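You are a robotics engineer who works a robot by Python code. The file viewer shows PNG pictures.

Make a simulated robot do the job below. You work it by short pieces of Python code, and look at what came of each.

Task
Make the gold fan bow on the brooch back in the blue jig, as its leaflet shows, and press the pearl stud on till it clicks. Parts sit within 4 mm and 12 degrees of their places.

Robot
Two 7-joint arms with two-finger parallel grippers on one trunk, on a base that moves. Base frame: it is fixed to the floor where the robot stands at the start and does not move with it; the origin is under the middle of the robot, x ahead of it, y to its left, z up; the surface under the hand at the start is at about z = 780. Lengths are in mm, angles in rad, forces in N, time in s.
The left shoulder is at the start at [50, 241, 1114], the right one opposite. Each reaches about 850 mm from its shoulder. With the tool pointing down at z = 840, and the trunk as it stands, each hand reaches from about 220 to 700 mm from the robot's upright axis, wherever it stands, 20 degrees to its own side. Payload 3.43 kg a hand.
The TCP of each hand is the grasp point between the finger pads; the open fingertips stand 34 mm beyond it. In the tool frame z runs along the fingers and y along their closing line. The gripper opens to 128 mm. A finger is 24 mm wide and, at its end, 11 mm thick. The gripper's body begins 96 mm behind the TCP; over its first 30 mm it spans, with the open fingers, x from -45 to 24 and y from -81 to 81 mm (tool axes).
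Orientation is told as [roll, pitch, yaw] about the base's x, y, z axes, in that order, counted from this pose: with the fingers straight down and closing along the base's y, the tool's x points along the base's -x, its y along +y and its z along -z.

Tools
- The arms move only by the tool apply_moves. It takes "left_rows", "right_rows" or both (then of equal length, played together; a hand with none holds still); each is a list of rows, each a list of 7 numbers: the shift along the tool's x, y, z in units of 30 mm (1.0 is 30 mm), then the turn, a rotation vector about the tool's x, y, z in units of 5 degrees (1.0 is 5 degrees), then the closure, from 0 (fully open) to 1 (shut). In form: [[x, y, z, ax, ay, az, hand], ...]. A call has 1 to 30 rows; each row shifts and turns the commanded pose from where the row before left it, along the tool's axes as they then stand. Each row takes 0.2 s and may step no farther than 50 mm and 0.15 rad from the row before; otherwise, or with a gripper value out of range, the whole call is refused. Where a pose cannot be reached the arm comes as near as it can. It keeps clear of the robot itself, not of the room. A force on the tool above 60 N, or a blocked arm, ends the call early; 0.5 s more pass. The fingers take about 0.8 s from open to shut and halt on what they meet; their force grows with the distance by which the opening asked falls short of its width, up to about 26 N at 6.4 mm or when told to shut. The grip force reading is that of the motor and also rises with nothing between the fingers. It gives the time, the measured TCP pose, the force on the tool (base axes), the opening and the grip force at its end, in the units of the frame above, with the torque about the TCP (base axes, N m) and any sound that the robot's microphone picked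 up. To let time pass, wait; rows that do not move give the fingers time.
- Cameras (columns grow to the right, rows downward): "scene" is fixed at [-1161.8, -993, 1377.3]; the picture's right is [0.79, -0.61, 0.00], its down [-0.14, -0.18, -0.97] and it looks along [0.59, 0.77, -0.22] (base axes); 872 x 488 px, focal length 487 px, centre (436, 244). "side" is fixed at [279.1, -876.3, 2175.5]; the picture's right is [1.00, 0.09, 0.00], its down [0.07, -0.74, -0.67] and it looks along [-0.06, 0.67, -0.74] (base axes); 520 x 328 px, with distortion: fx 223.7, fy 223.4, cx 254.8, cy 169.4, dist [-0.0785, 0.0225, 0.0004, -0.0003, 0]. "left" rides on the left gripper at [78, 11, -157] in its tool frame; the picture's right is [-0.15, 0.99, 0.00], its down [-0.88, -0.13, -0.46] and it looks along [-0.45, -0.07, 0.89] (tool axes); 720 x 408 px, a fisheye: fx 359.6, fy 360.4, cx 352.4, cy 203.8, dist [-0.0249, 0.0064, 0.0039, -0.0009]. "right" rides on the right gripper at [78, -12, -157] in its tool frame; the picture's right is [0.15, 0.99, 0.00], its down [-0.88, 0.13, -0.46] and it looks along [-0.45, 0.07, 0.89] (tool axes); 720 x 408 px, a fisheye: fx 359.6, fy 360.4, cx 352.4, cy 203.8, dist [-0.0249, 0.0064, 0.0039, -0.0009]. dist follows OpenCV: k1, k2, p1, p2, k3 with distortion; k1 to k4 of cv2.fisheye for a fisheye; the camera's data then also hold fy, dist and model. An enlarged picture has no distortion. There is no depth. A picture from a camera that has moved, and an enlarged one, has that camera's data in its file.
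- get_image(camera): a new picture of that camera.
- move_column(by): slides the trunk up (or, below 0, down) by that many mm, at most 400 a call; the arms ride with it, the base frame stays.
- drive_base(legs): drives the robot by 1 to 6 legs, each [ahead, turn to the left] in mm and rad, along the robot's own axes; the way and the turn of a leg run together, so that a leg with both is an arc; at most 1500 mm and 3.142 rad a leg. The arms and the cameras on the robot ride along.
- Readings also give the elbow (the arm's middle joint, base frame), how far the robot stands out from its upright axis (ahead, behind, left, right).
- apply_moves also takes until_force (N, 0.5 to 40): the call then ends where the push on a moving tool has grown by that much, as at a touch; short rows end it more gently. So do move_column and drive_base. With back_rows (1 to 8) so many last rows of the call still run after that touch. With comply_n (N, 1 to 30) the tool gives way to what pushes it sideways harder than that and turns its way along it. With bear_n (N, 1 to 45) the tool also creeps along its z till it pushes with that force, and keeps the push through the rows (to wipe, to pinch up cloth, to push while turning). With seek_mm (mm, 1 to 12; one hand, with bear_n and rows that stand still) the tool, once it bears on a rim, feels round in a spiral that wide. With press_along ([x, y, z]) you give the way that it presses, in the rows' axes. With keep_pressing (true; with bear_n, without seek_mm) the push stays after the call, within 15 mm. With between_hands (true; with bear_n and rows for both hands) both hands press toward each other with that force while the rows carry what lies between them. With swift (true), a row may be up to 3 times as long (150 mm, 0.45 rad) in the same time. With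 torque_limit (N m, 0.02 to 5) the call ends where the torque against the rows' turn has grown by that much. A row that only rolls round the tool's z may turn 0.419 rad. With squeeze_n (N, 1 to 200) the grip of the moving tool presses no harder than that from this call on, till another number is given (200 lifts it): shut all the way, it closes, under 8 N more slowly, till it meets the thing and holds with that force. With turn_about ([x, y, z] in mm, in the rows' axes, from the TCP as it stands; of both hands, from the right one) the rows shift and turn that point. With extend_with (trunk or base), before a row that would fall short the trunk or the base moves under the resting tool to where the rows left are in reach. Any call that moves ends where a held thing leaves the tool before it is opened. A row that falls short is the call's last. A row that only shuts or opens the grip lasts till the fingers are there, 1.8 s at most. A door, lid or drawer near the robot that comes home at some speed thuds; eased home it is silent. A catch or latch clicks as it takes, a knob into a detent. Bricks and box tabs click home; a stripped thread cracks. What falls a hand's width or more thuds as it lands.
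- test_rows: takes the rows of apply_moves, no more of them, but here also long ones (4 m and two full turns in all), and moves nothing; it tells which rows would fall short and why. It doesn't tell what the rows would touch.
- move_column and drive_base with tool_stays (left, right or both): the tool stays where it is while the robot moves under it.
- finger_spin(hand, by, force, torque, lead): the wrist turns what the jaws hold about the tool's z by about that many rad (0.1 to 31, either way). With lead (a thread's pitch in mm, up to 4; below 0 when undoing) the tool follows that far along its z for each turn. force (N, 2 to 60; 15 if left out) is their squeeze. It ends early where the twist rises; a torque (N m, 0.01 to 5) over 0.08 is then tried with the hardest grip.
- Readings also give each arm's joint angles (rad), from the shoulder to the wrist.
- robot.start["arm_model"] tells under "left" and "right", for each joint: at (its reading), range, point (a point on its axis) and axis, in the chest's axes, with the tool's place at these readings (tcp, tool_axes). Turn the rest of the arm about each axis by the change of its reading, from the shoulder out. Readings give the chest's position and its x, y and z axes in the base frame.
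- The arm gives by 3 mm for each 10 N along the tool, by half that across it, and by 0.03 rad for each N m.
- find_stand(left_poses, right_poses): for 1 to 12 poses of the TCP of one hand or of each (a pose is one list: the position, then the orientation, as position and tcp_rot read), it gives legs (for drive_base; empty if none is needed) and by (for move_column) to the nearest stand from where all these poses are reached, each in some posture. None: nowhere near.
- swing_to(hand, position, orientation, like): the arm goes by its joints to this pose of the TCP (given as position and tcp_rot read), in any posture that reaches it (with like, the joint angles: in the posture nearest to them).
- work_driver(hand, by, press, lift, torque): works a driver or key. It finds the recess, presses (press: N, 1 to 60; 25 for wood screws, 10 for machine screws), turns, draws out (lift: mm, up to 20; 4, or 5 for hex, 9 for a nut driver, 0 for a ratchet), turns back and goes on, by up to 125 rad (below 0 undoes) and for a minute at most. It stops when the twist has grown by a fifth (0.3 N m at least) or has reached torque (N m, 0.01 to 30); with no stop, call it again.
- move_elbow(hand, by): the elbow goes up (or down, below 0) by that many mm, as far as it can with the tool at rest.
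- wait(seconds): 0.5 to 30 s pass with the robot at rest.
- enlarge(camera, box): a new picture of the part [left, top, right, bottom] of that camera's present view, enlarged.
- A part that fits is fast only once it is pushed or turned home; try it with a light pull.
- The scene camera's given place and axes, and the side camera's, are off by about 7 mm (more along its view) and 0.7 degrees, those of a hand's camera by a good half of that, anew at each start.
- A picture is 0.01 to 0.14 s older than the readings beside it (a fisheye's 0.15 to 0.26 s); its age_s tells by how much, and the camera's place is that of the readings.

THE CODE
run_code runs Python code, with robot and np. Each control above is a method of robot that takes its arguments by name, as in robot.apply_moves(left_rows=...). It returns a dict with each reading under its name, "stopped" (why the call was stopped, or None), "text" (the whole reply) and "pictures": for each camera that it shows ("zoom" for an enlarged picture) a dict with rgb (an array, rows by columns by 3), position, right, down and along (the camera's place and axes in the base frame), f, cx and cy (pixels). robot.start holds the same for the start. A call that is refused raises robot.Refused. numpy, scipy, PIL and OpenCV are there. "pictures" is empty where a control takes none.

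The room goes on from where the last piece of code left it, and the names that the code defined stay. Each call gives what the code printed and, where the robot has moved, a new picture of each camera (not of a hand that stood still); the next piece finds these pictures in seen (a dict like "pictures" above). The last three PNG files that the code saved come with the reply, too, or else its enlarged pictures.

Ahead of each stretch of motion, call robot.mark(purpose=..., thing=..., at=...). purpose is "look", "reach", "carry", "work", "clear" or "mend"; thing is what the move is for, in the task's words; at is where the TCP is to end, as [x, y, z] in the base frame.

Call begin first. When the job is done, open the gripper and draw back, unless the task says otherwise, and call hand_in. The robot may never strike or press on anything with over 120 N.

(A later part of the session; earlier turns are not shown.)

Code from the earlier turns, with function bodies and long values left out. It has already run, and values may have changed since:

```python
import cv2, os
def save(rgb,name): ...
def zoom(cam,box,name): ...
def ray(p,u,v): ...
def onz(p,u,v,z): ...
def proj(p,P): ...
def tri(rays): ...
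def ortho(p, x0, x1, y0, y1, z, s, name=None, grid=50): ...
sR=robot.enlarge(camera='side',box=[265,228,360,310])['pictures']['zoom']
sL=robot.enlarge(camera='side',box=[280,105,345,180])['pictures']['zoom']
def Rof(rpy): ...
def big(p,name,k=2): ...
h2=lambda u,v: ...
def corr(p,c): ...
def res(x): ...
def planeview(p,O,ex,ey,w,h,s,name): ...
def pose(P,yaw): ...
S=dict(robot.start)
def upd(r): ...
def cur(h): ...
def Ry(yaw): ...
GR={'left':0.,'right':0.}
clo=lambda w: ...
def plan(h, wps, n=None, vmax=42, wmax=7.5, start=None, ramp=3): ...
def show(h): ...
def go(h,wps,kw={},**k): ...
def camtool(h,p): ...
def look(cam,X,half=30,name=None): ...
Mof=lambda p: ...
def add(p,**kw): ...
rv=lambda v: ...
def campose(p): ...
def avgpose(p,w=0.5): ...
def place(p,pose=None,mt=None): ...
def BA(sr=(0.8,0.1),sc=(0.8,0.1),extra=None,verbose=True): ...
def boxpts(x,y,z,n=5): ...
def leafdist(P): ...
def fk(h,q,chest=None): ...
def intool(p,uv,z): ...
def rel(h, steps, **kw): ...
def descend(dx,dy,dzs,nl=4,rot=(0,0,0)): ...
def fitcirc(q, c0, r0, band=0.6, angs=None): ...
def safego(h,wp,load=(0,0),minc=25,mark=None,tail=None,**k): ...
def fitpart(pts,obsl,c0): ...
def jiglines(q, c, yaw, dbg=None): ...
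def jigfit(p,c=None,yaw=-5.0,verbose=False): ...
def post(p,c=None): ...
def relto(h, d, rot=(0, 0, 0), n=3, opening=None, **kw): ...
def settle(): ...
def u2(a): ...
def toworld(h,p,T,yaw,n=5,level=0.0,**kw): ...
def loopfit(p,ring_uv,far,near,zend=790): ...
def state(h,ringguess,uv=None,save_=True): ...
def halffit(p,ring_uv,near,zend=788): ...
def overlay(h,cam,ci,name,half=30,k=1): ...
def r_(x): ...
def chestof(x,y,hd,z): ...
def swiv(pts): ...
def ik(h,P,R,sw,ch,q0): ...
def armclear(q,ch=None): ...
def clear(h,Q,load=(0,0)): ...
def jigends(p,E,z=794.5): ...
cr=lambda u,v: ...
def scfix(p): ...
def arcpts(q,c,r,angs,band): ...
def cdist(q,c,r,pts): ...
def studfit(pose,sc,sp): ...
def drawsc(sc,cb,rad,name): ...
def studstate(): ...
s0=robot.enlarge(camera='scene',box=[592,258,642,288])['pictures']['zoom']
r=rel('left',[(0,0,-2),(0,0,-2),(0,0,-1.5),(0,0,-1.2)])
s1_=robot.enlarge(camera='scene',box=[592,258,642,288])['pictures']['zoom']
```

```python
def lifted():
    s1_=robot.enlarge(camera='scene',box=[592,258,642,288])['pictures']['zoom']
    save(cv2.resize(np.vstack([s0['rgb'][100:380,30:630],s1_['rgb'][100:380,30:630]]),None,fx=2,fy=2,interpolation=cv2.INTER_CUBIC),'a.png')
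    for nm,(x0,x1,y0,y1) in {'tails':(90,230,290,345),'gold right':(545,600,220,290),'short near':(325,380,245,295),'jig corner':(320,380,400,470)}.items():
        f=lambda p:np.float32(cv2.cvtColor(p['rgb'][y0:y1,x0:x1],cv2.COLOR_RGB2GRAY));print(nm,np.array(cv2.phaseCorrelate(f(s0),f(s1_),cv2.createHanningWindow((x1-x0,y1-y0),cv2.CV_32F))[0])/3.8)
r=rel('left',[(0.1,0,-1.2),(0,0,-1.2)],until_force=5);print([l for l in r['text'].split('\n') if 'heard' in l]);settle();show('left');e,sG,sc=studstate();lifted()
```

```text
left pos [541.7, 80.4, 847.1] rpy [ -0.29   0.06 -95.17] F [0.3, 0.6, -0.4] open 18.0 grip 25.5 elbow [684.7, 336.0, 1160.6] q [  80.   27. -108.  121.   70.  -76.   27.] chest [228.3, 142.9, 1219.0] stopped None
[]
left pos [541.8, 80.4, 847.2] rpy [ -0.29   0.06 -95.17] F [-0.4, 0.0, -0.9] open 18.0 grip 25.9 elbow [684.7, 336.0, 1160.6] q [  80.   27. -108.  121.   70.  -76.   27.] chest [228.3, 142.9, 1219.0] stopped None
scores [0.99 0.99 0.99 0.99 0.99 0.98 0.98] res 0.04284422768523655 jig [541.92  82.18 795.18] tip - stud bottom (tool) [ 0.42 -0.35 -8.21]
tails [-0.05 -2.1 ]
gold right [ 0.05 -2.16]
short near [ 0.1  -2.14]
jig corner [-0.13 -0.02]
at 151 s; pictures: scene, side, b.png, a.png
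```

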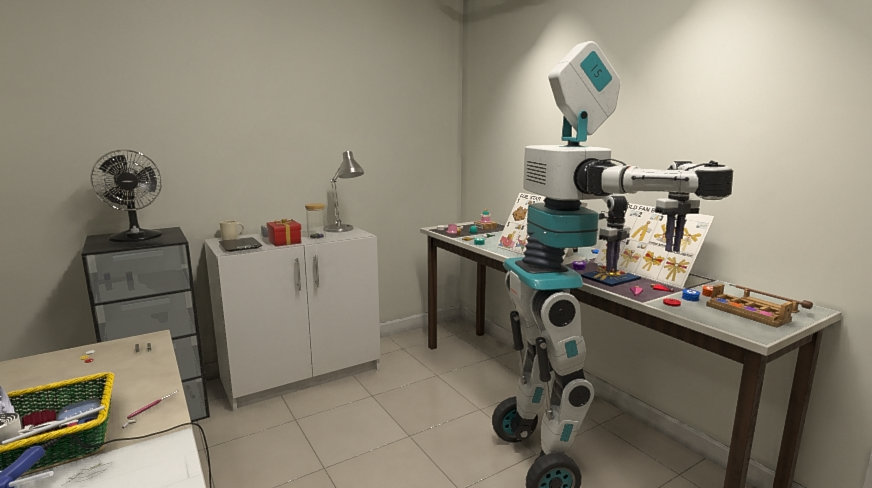

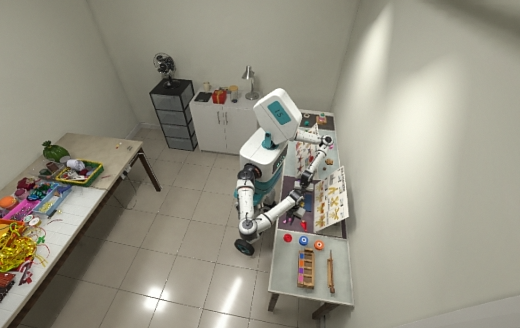

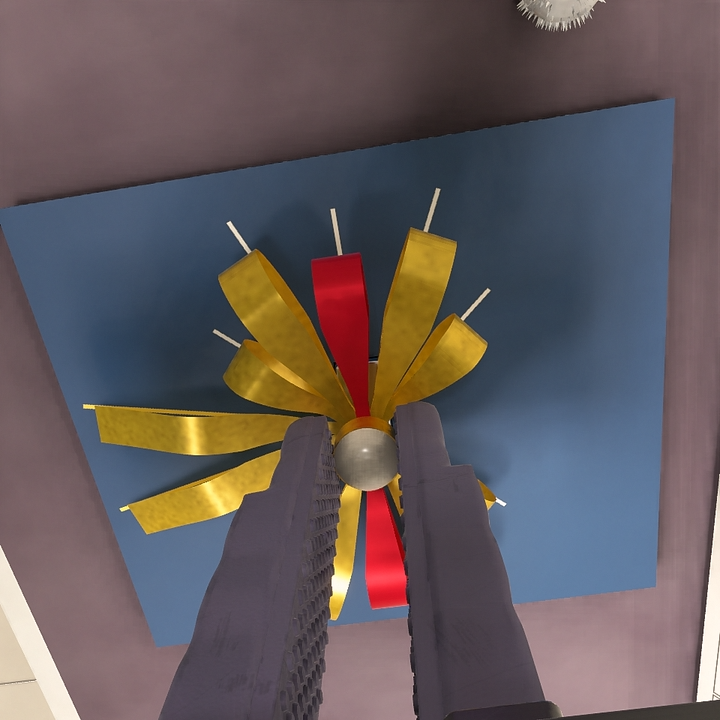

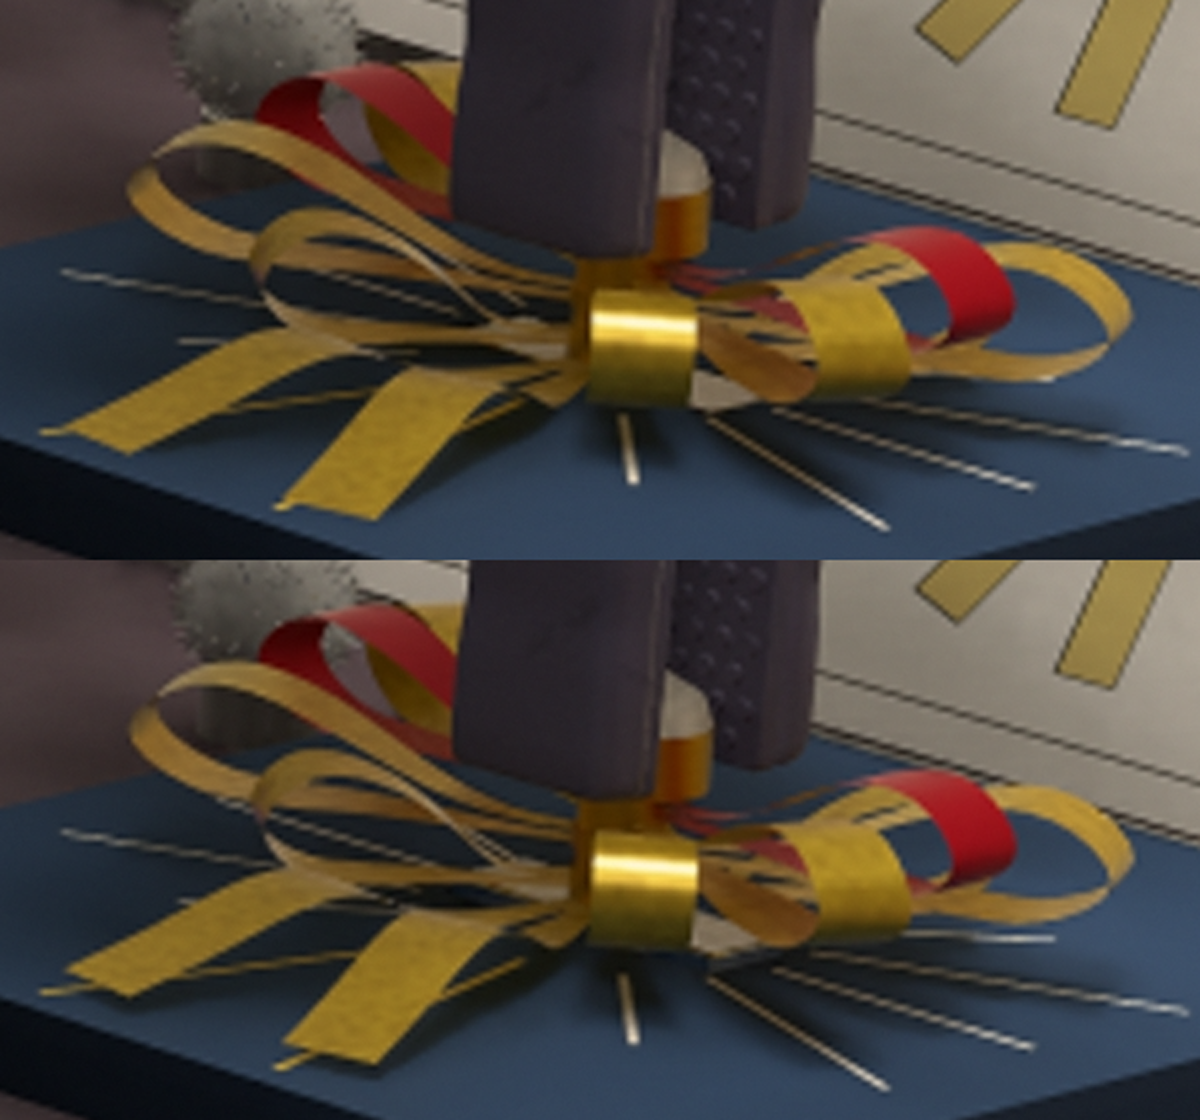

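```python
r=rel('left',[(0.15,-0.1,1.0),(0,0,0.8),(0,0,0.8),(0,0,0.6)],until_force=3);settle();show('left');e,sG,sc=studstate();lifted()
```

```text
left pos [542.0, 80.0, 844.5] rpy [ -0.29   0.06 -95.17] F [-0.4, 1.0, 2.4] open 18.0 grip 25.6 elbow [677.9, 334.6, 1160.1] q [  80.   27. -108.  120.   70.  -76.   27.] chest [228.2, 143.0, 1219.0] stopped None
left pos [542.0, 80.0, 844.4] rpy [ -0.29   0.06 -95.17] F [-0.4, 1.0, 2.3] open 18.0 grip 26.2 elbow [677.9, 334.6, 1160.1] q [  80.   27. -108.  120.   70.  -76.   27.] chest [228.2, 143.0, 1219.0] stopped None
scores [0.99 0.99 0.99 0.99 0.99 0.99 0.99] res 0.04569779829262188 jig [542.19  81.18 794.68] tip - stud bottom (tool) [  0.12  -0.11 -10.26]
tails [-0.75  0.02]
gold right [-0.29 -0.17]
short near [-0.46 -0.2 ]
jig corner [-0.    0.02]
at 152 s; pictures: scene, side, b.png, a.png
```

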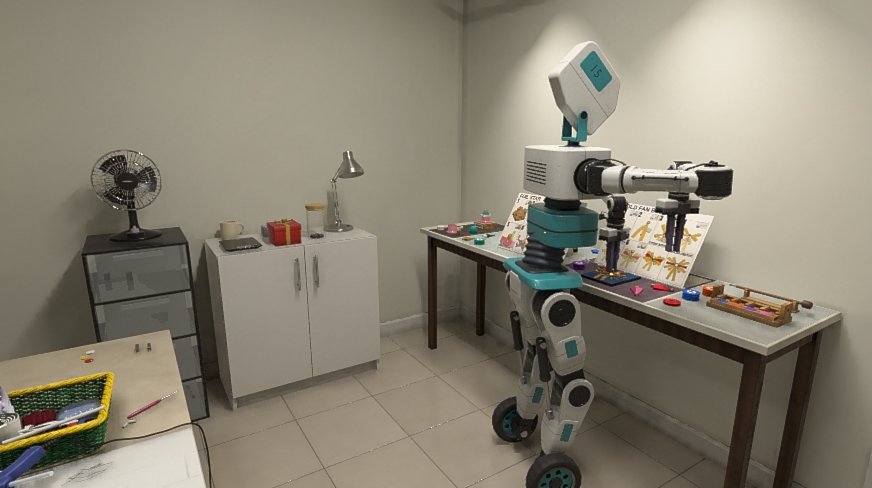

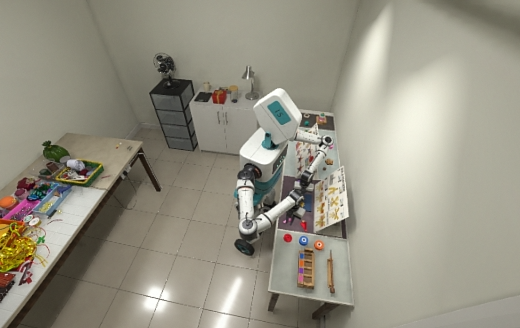

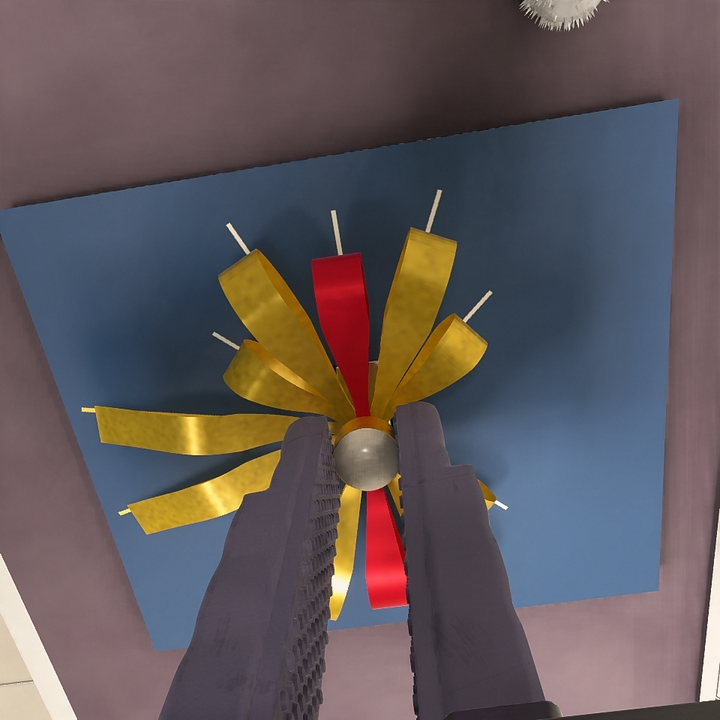

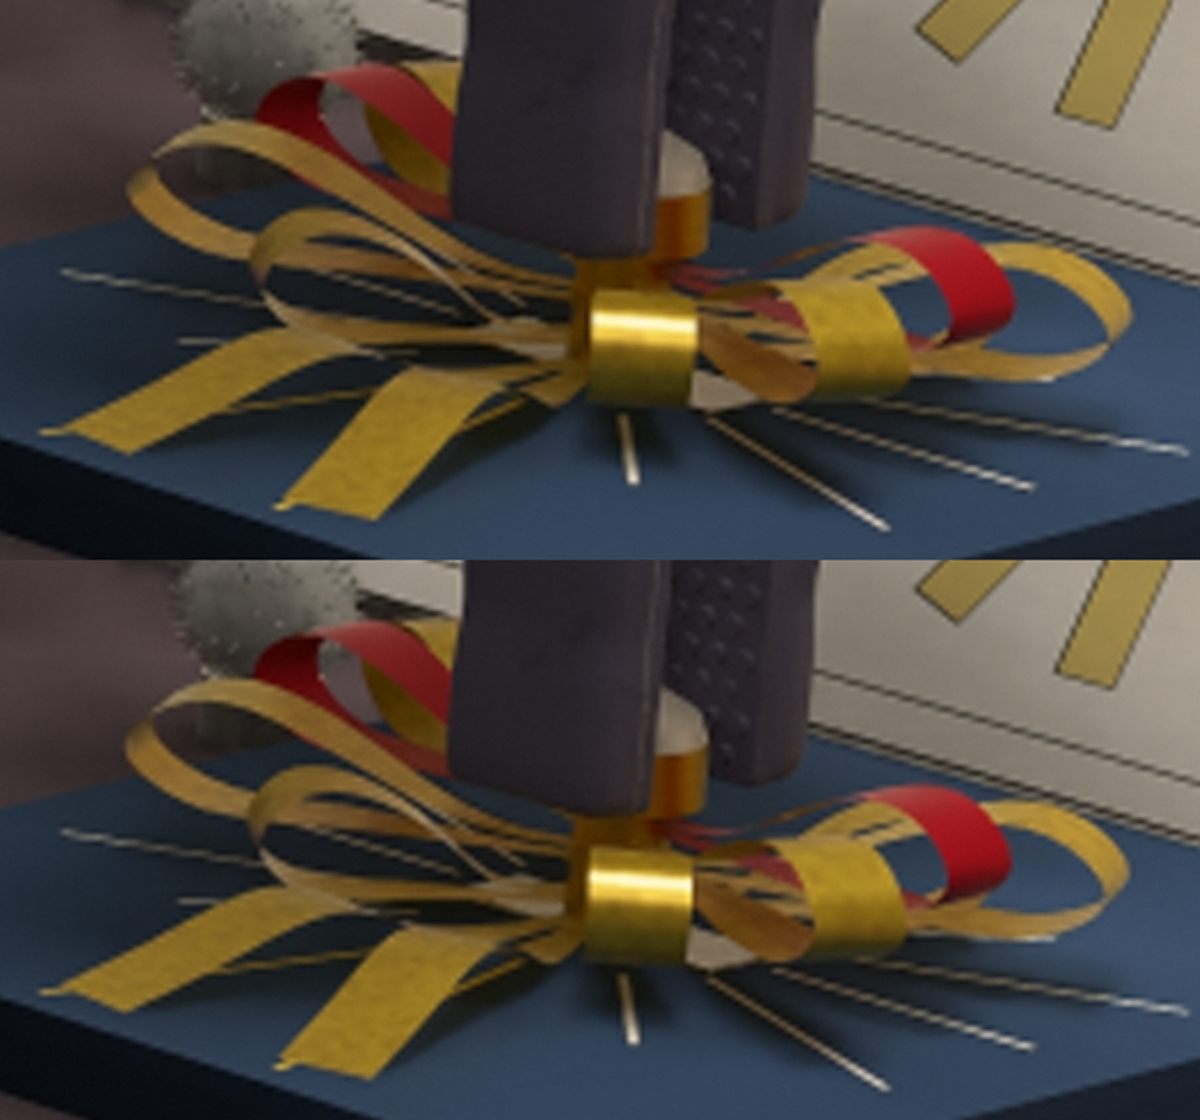

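```python
robot.mark(purpose='clear',thing='pearl stud',at=[541,80,1000])
rel('left',[(0,0,-0.6,0,0,0,25),(0,0,0)])
P=cur('left')[0]
lr,Ql=plan('left',[(P[0],P[1],880,-95.1,27),(P[0],P[1],1000,-95.1,128)],vmax=30)
rr=[[0,0,0,0,0,0,min(GR['right'],r_[6])] for r_ in lr];print(clear('left',Ql),robot.test_rows(left_rows=lr,right_rows=rr)['text'])
upd(robot.apply_moves(left_rows=lr,right_rows=rr));GR.update(left=0.,right=0.);upd(robot.wait(seconds=1.0));show('left');show('right')
fin=look('left',[535,81,805],75);ortho(place(fin),440,620,-10,175,806,4.5,'a.png',0)
zoom('scene',[592,255,642,285],'b.png');save(fin['rgb'],'c.png')
```

```text
left pos [542.0, 80.0, 844.4] rpy [ -0.29   0.06 -95.17] F [0.6, 0.0, 0.5] open 24.7 grip 0.1 elbow [677.9, 334.6, 1160.1] q [  80.   27. -108.  120.   70.  -76.   27.] chest [228.3, 142.9, 1219.0] stopped None
[ 81.  89. 100. 107. 111. 112. 111. 110.] every row is in reach
left pos [539.9, 80.7, 999.3] rpy [ -0.06  -0.17 -95.23] F [0.4, -0.7, 0.2] open 128.1 grip 0.0 elbow [685.6, 346.8, 1245.0] q [ 96.  30. -92. 127.  94. -88.  27.] chest [228.3, 142.9, 1219.0] stopped None
right pos [440.3, -205.8, 1000.5] rpy [  -0.11    0.06 -118.66] F [-0.2, -0.3, 0.4] open 128.1 grip 0.0 elbow [211.4, -405.6, 1234.3] q [ 95.  61. -92. 131. -86.  91. -16.] chest [228.3, 142.9, 1219.0] stopped None
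b.png (488, 872, 3) 7785.8
at 156 s; pictures: scene, right, left, side, a.png, b.png, c.png
```

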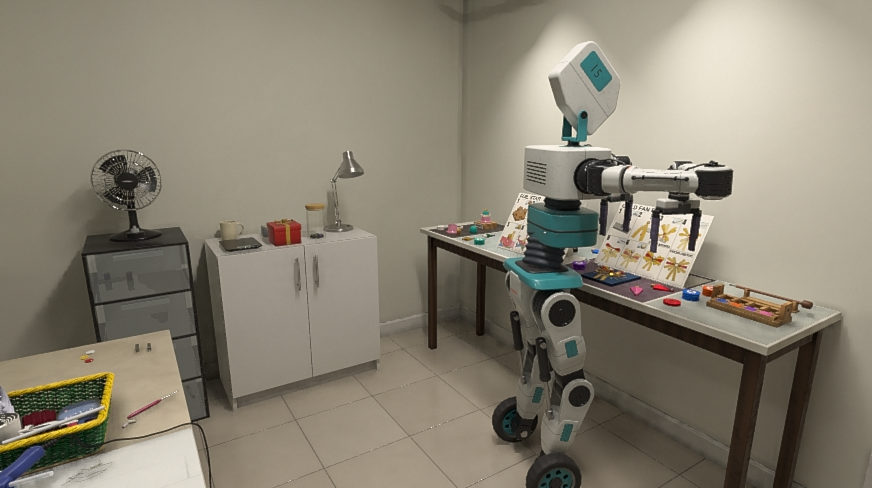

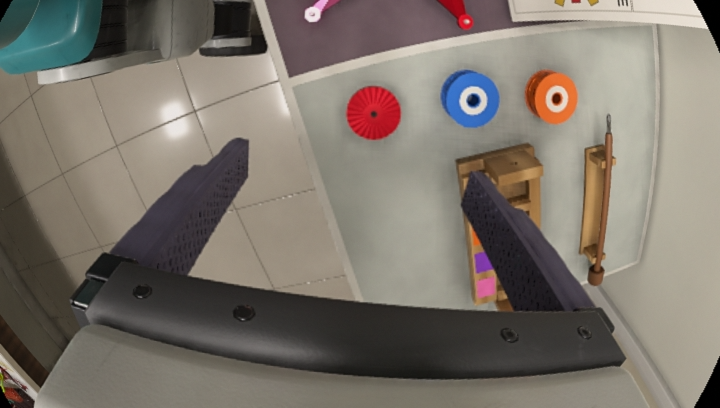

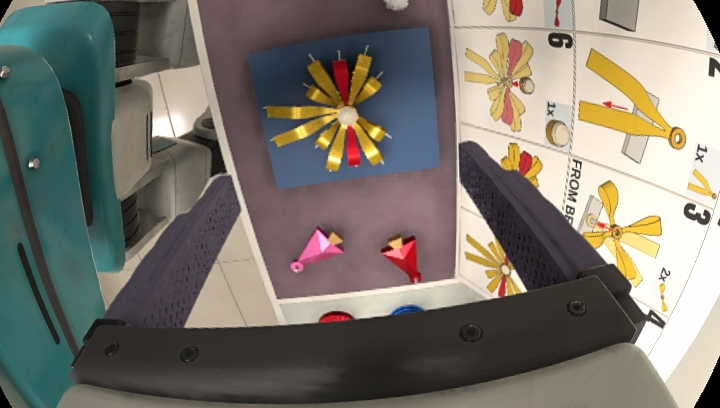

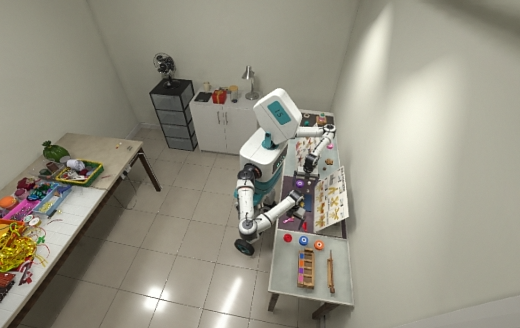

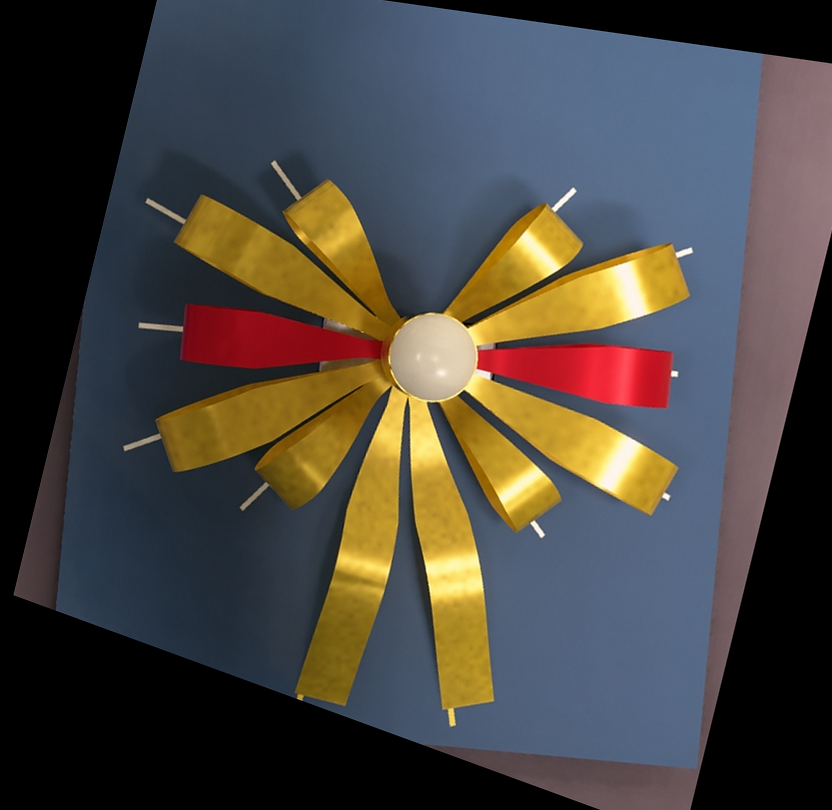

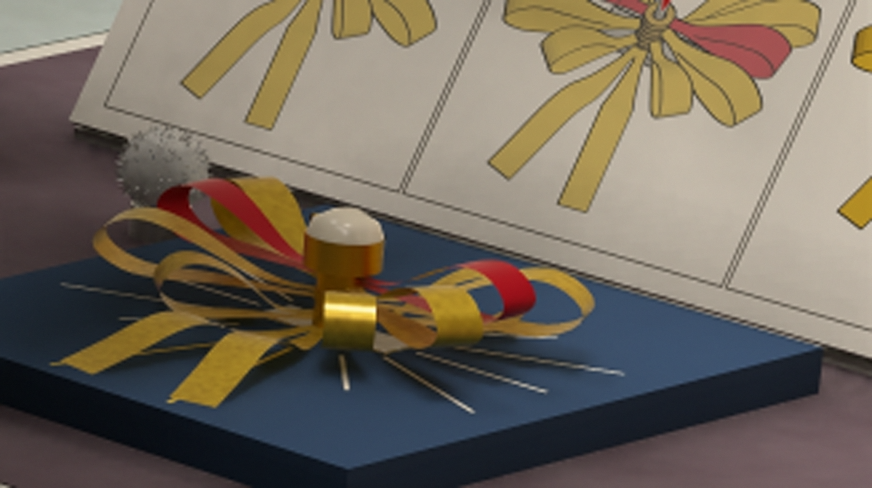

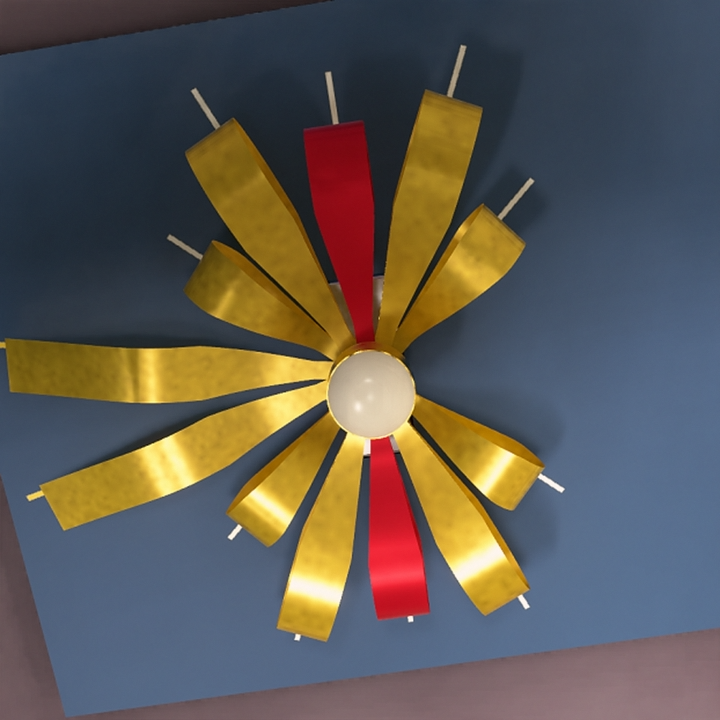

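```python
ang=lambda a,b:np.degrees(np.arctan2(-(b[1]-a[1]),b[0]-a[0]));m=lambda a,b:(np.array(a)+b)/2
ref=ang((139,325.5),(678,374))
for n,a,b,t in(('short 1',m((255,468),(296,509)),m((545,203),(583,244)),48.9),('short 2',m((283,211),(329,179)),m((516,532),(562,500)),-48.9),('long 1',m((156,419),(175,472)),m((671,243),(690,296)),24.4),('long 2',m((174,243),(202,194)),m((651,515),(678,466)),-24.4),('red',m((181,360),(185,304)),m((668,408),(672,351)),0),('tails',m((296,693),(345,705)),m((443,708),(493,701)),0)):
    print(n,round(ang(a,b)-ref-t,1))
for box,old,n in(([265,228,360,310],sR,'a.png'),([280,105,345,180],sL,'b.png')):
    save(np.hstack([old['rgb'],robot.enlarge(camera='side',box=box)['pictures']['zoom']['rgb']]),n)
```

```text
short 1 -1.2
short 2 0.0
long 1 -0.4
long 2 -0.2
red -0.4
tails 3.0
at 156 s; pictures: a.png, b.png
```

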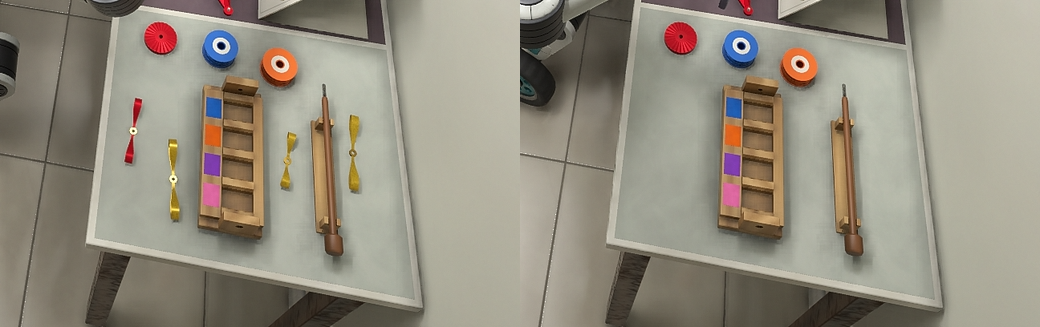

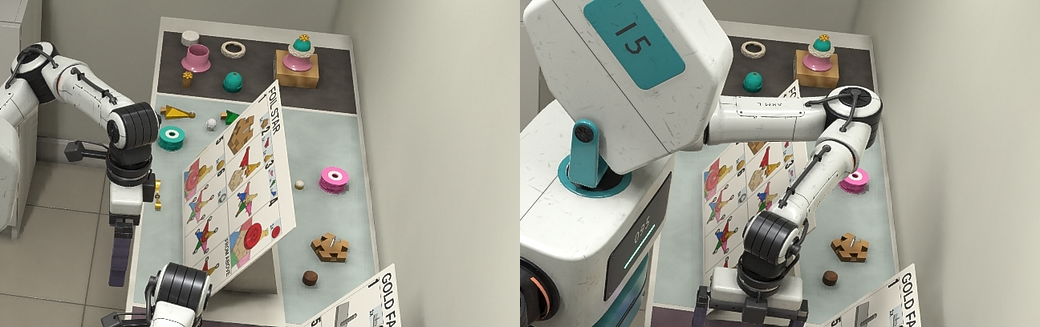

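Request:
hand_in()

```text
Handed in.
```

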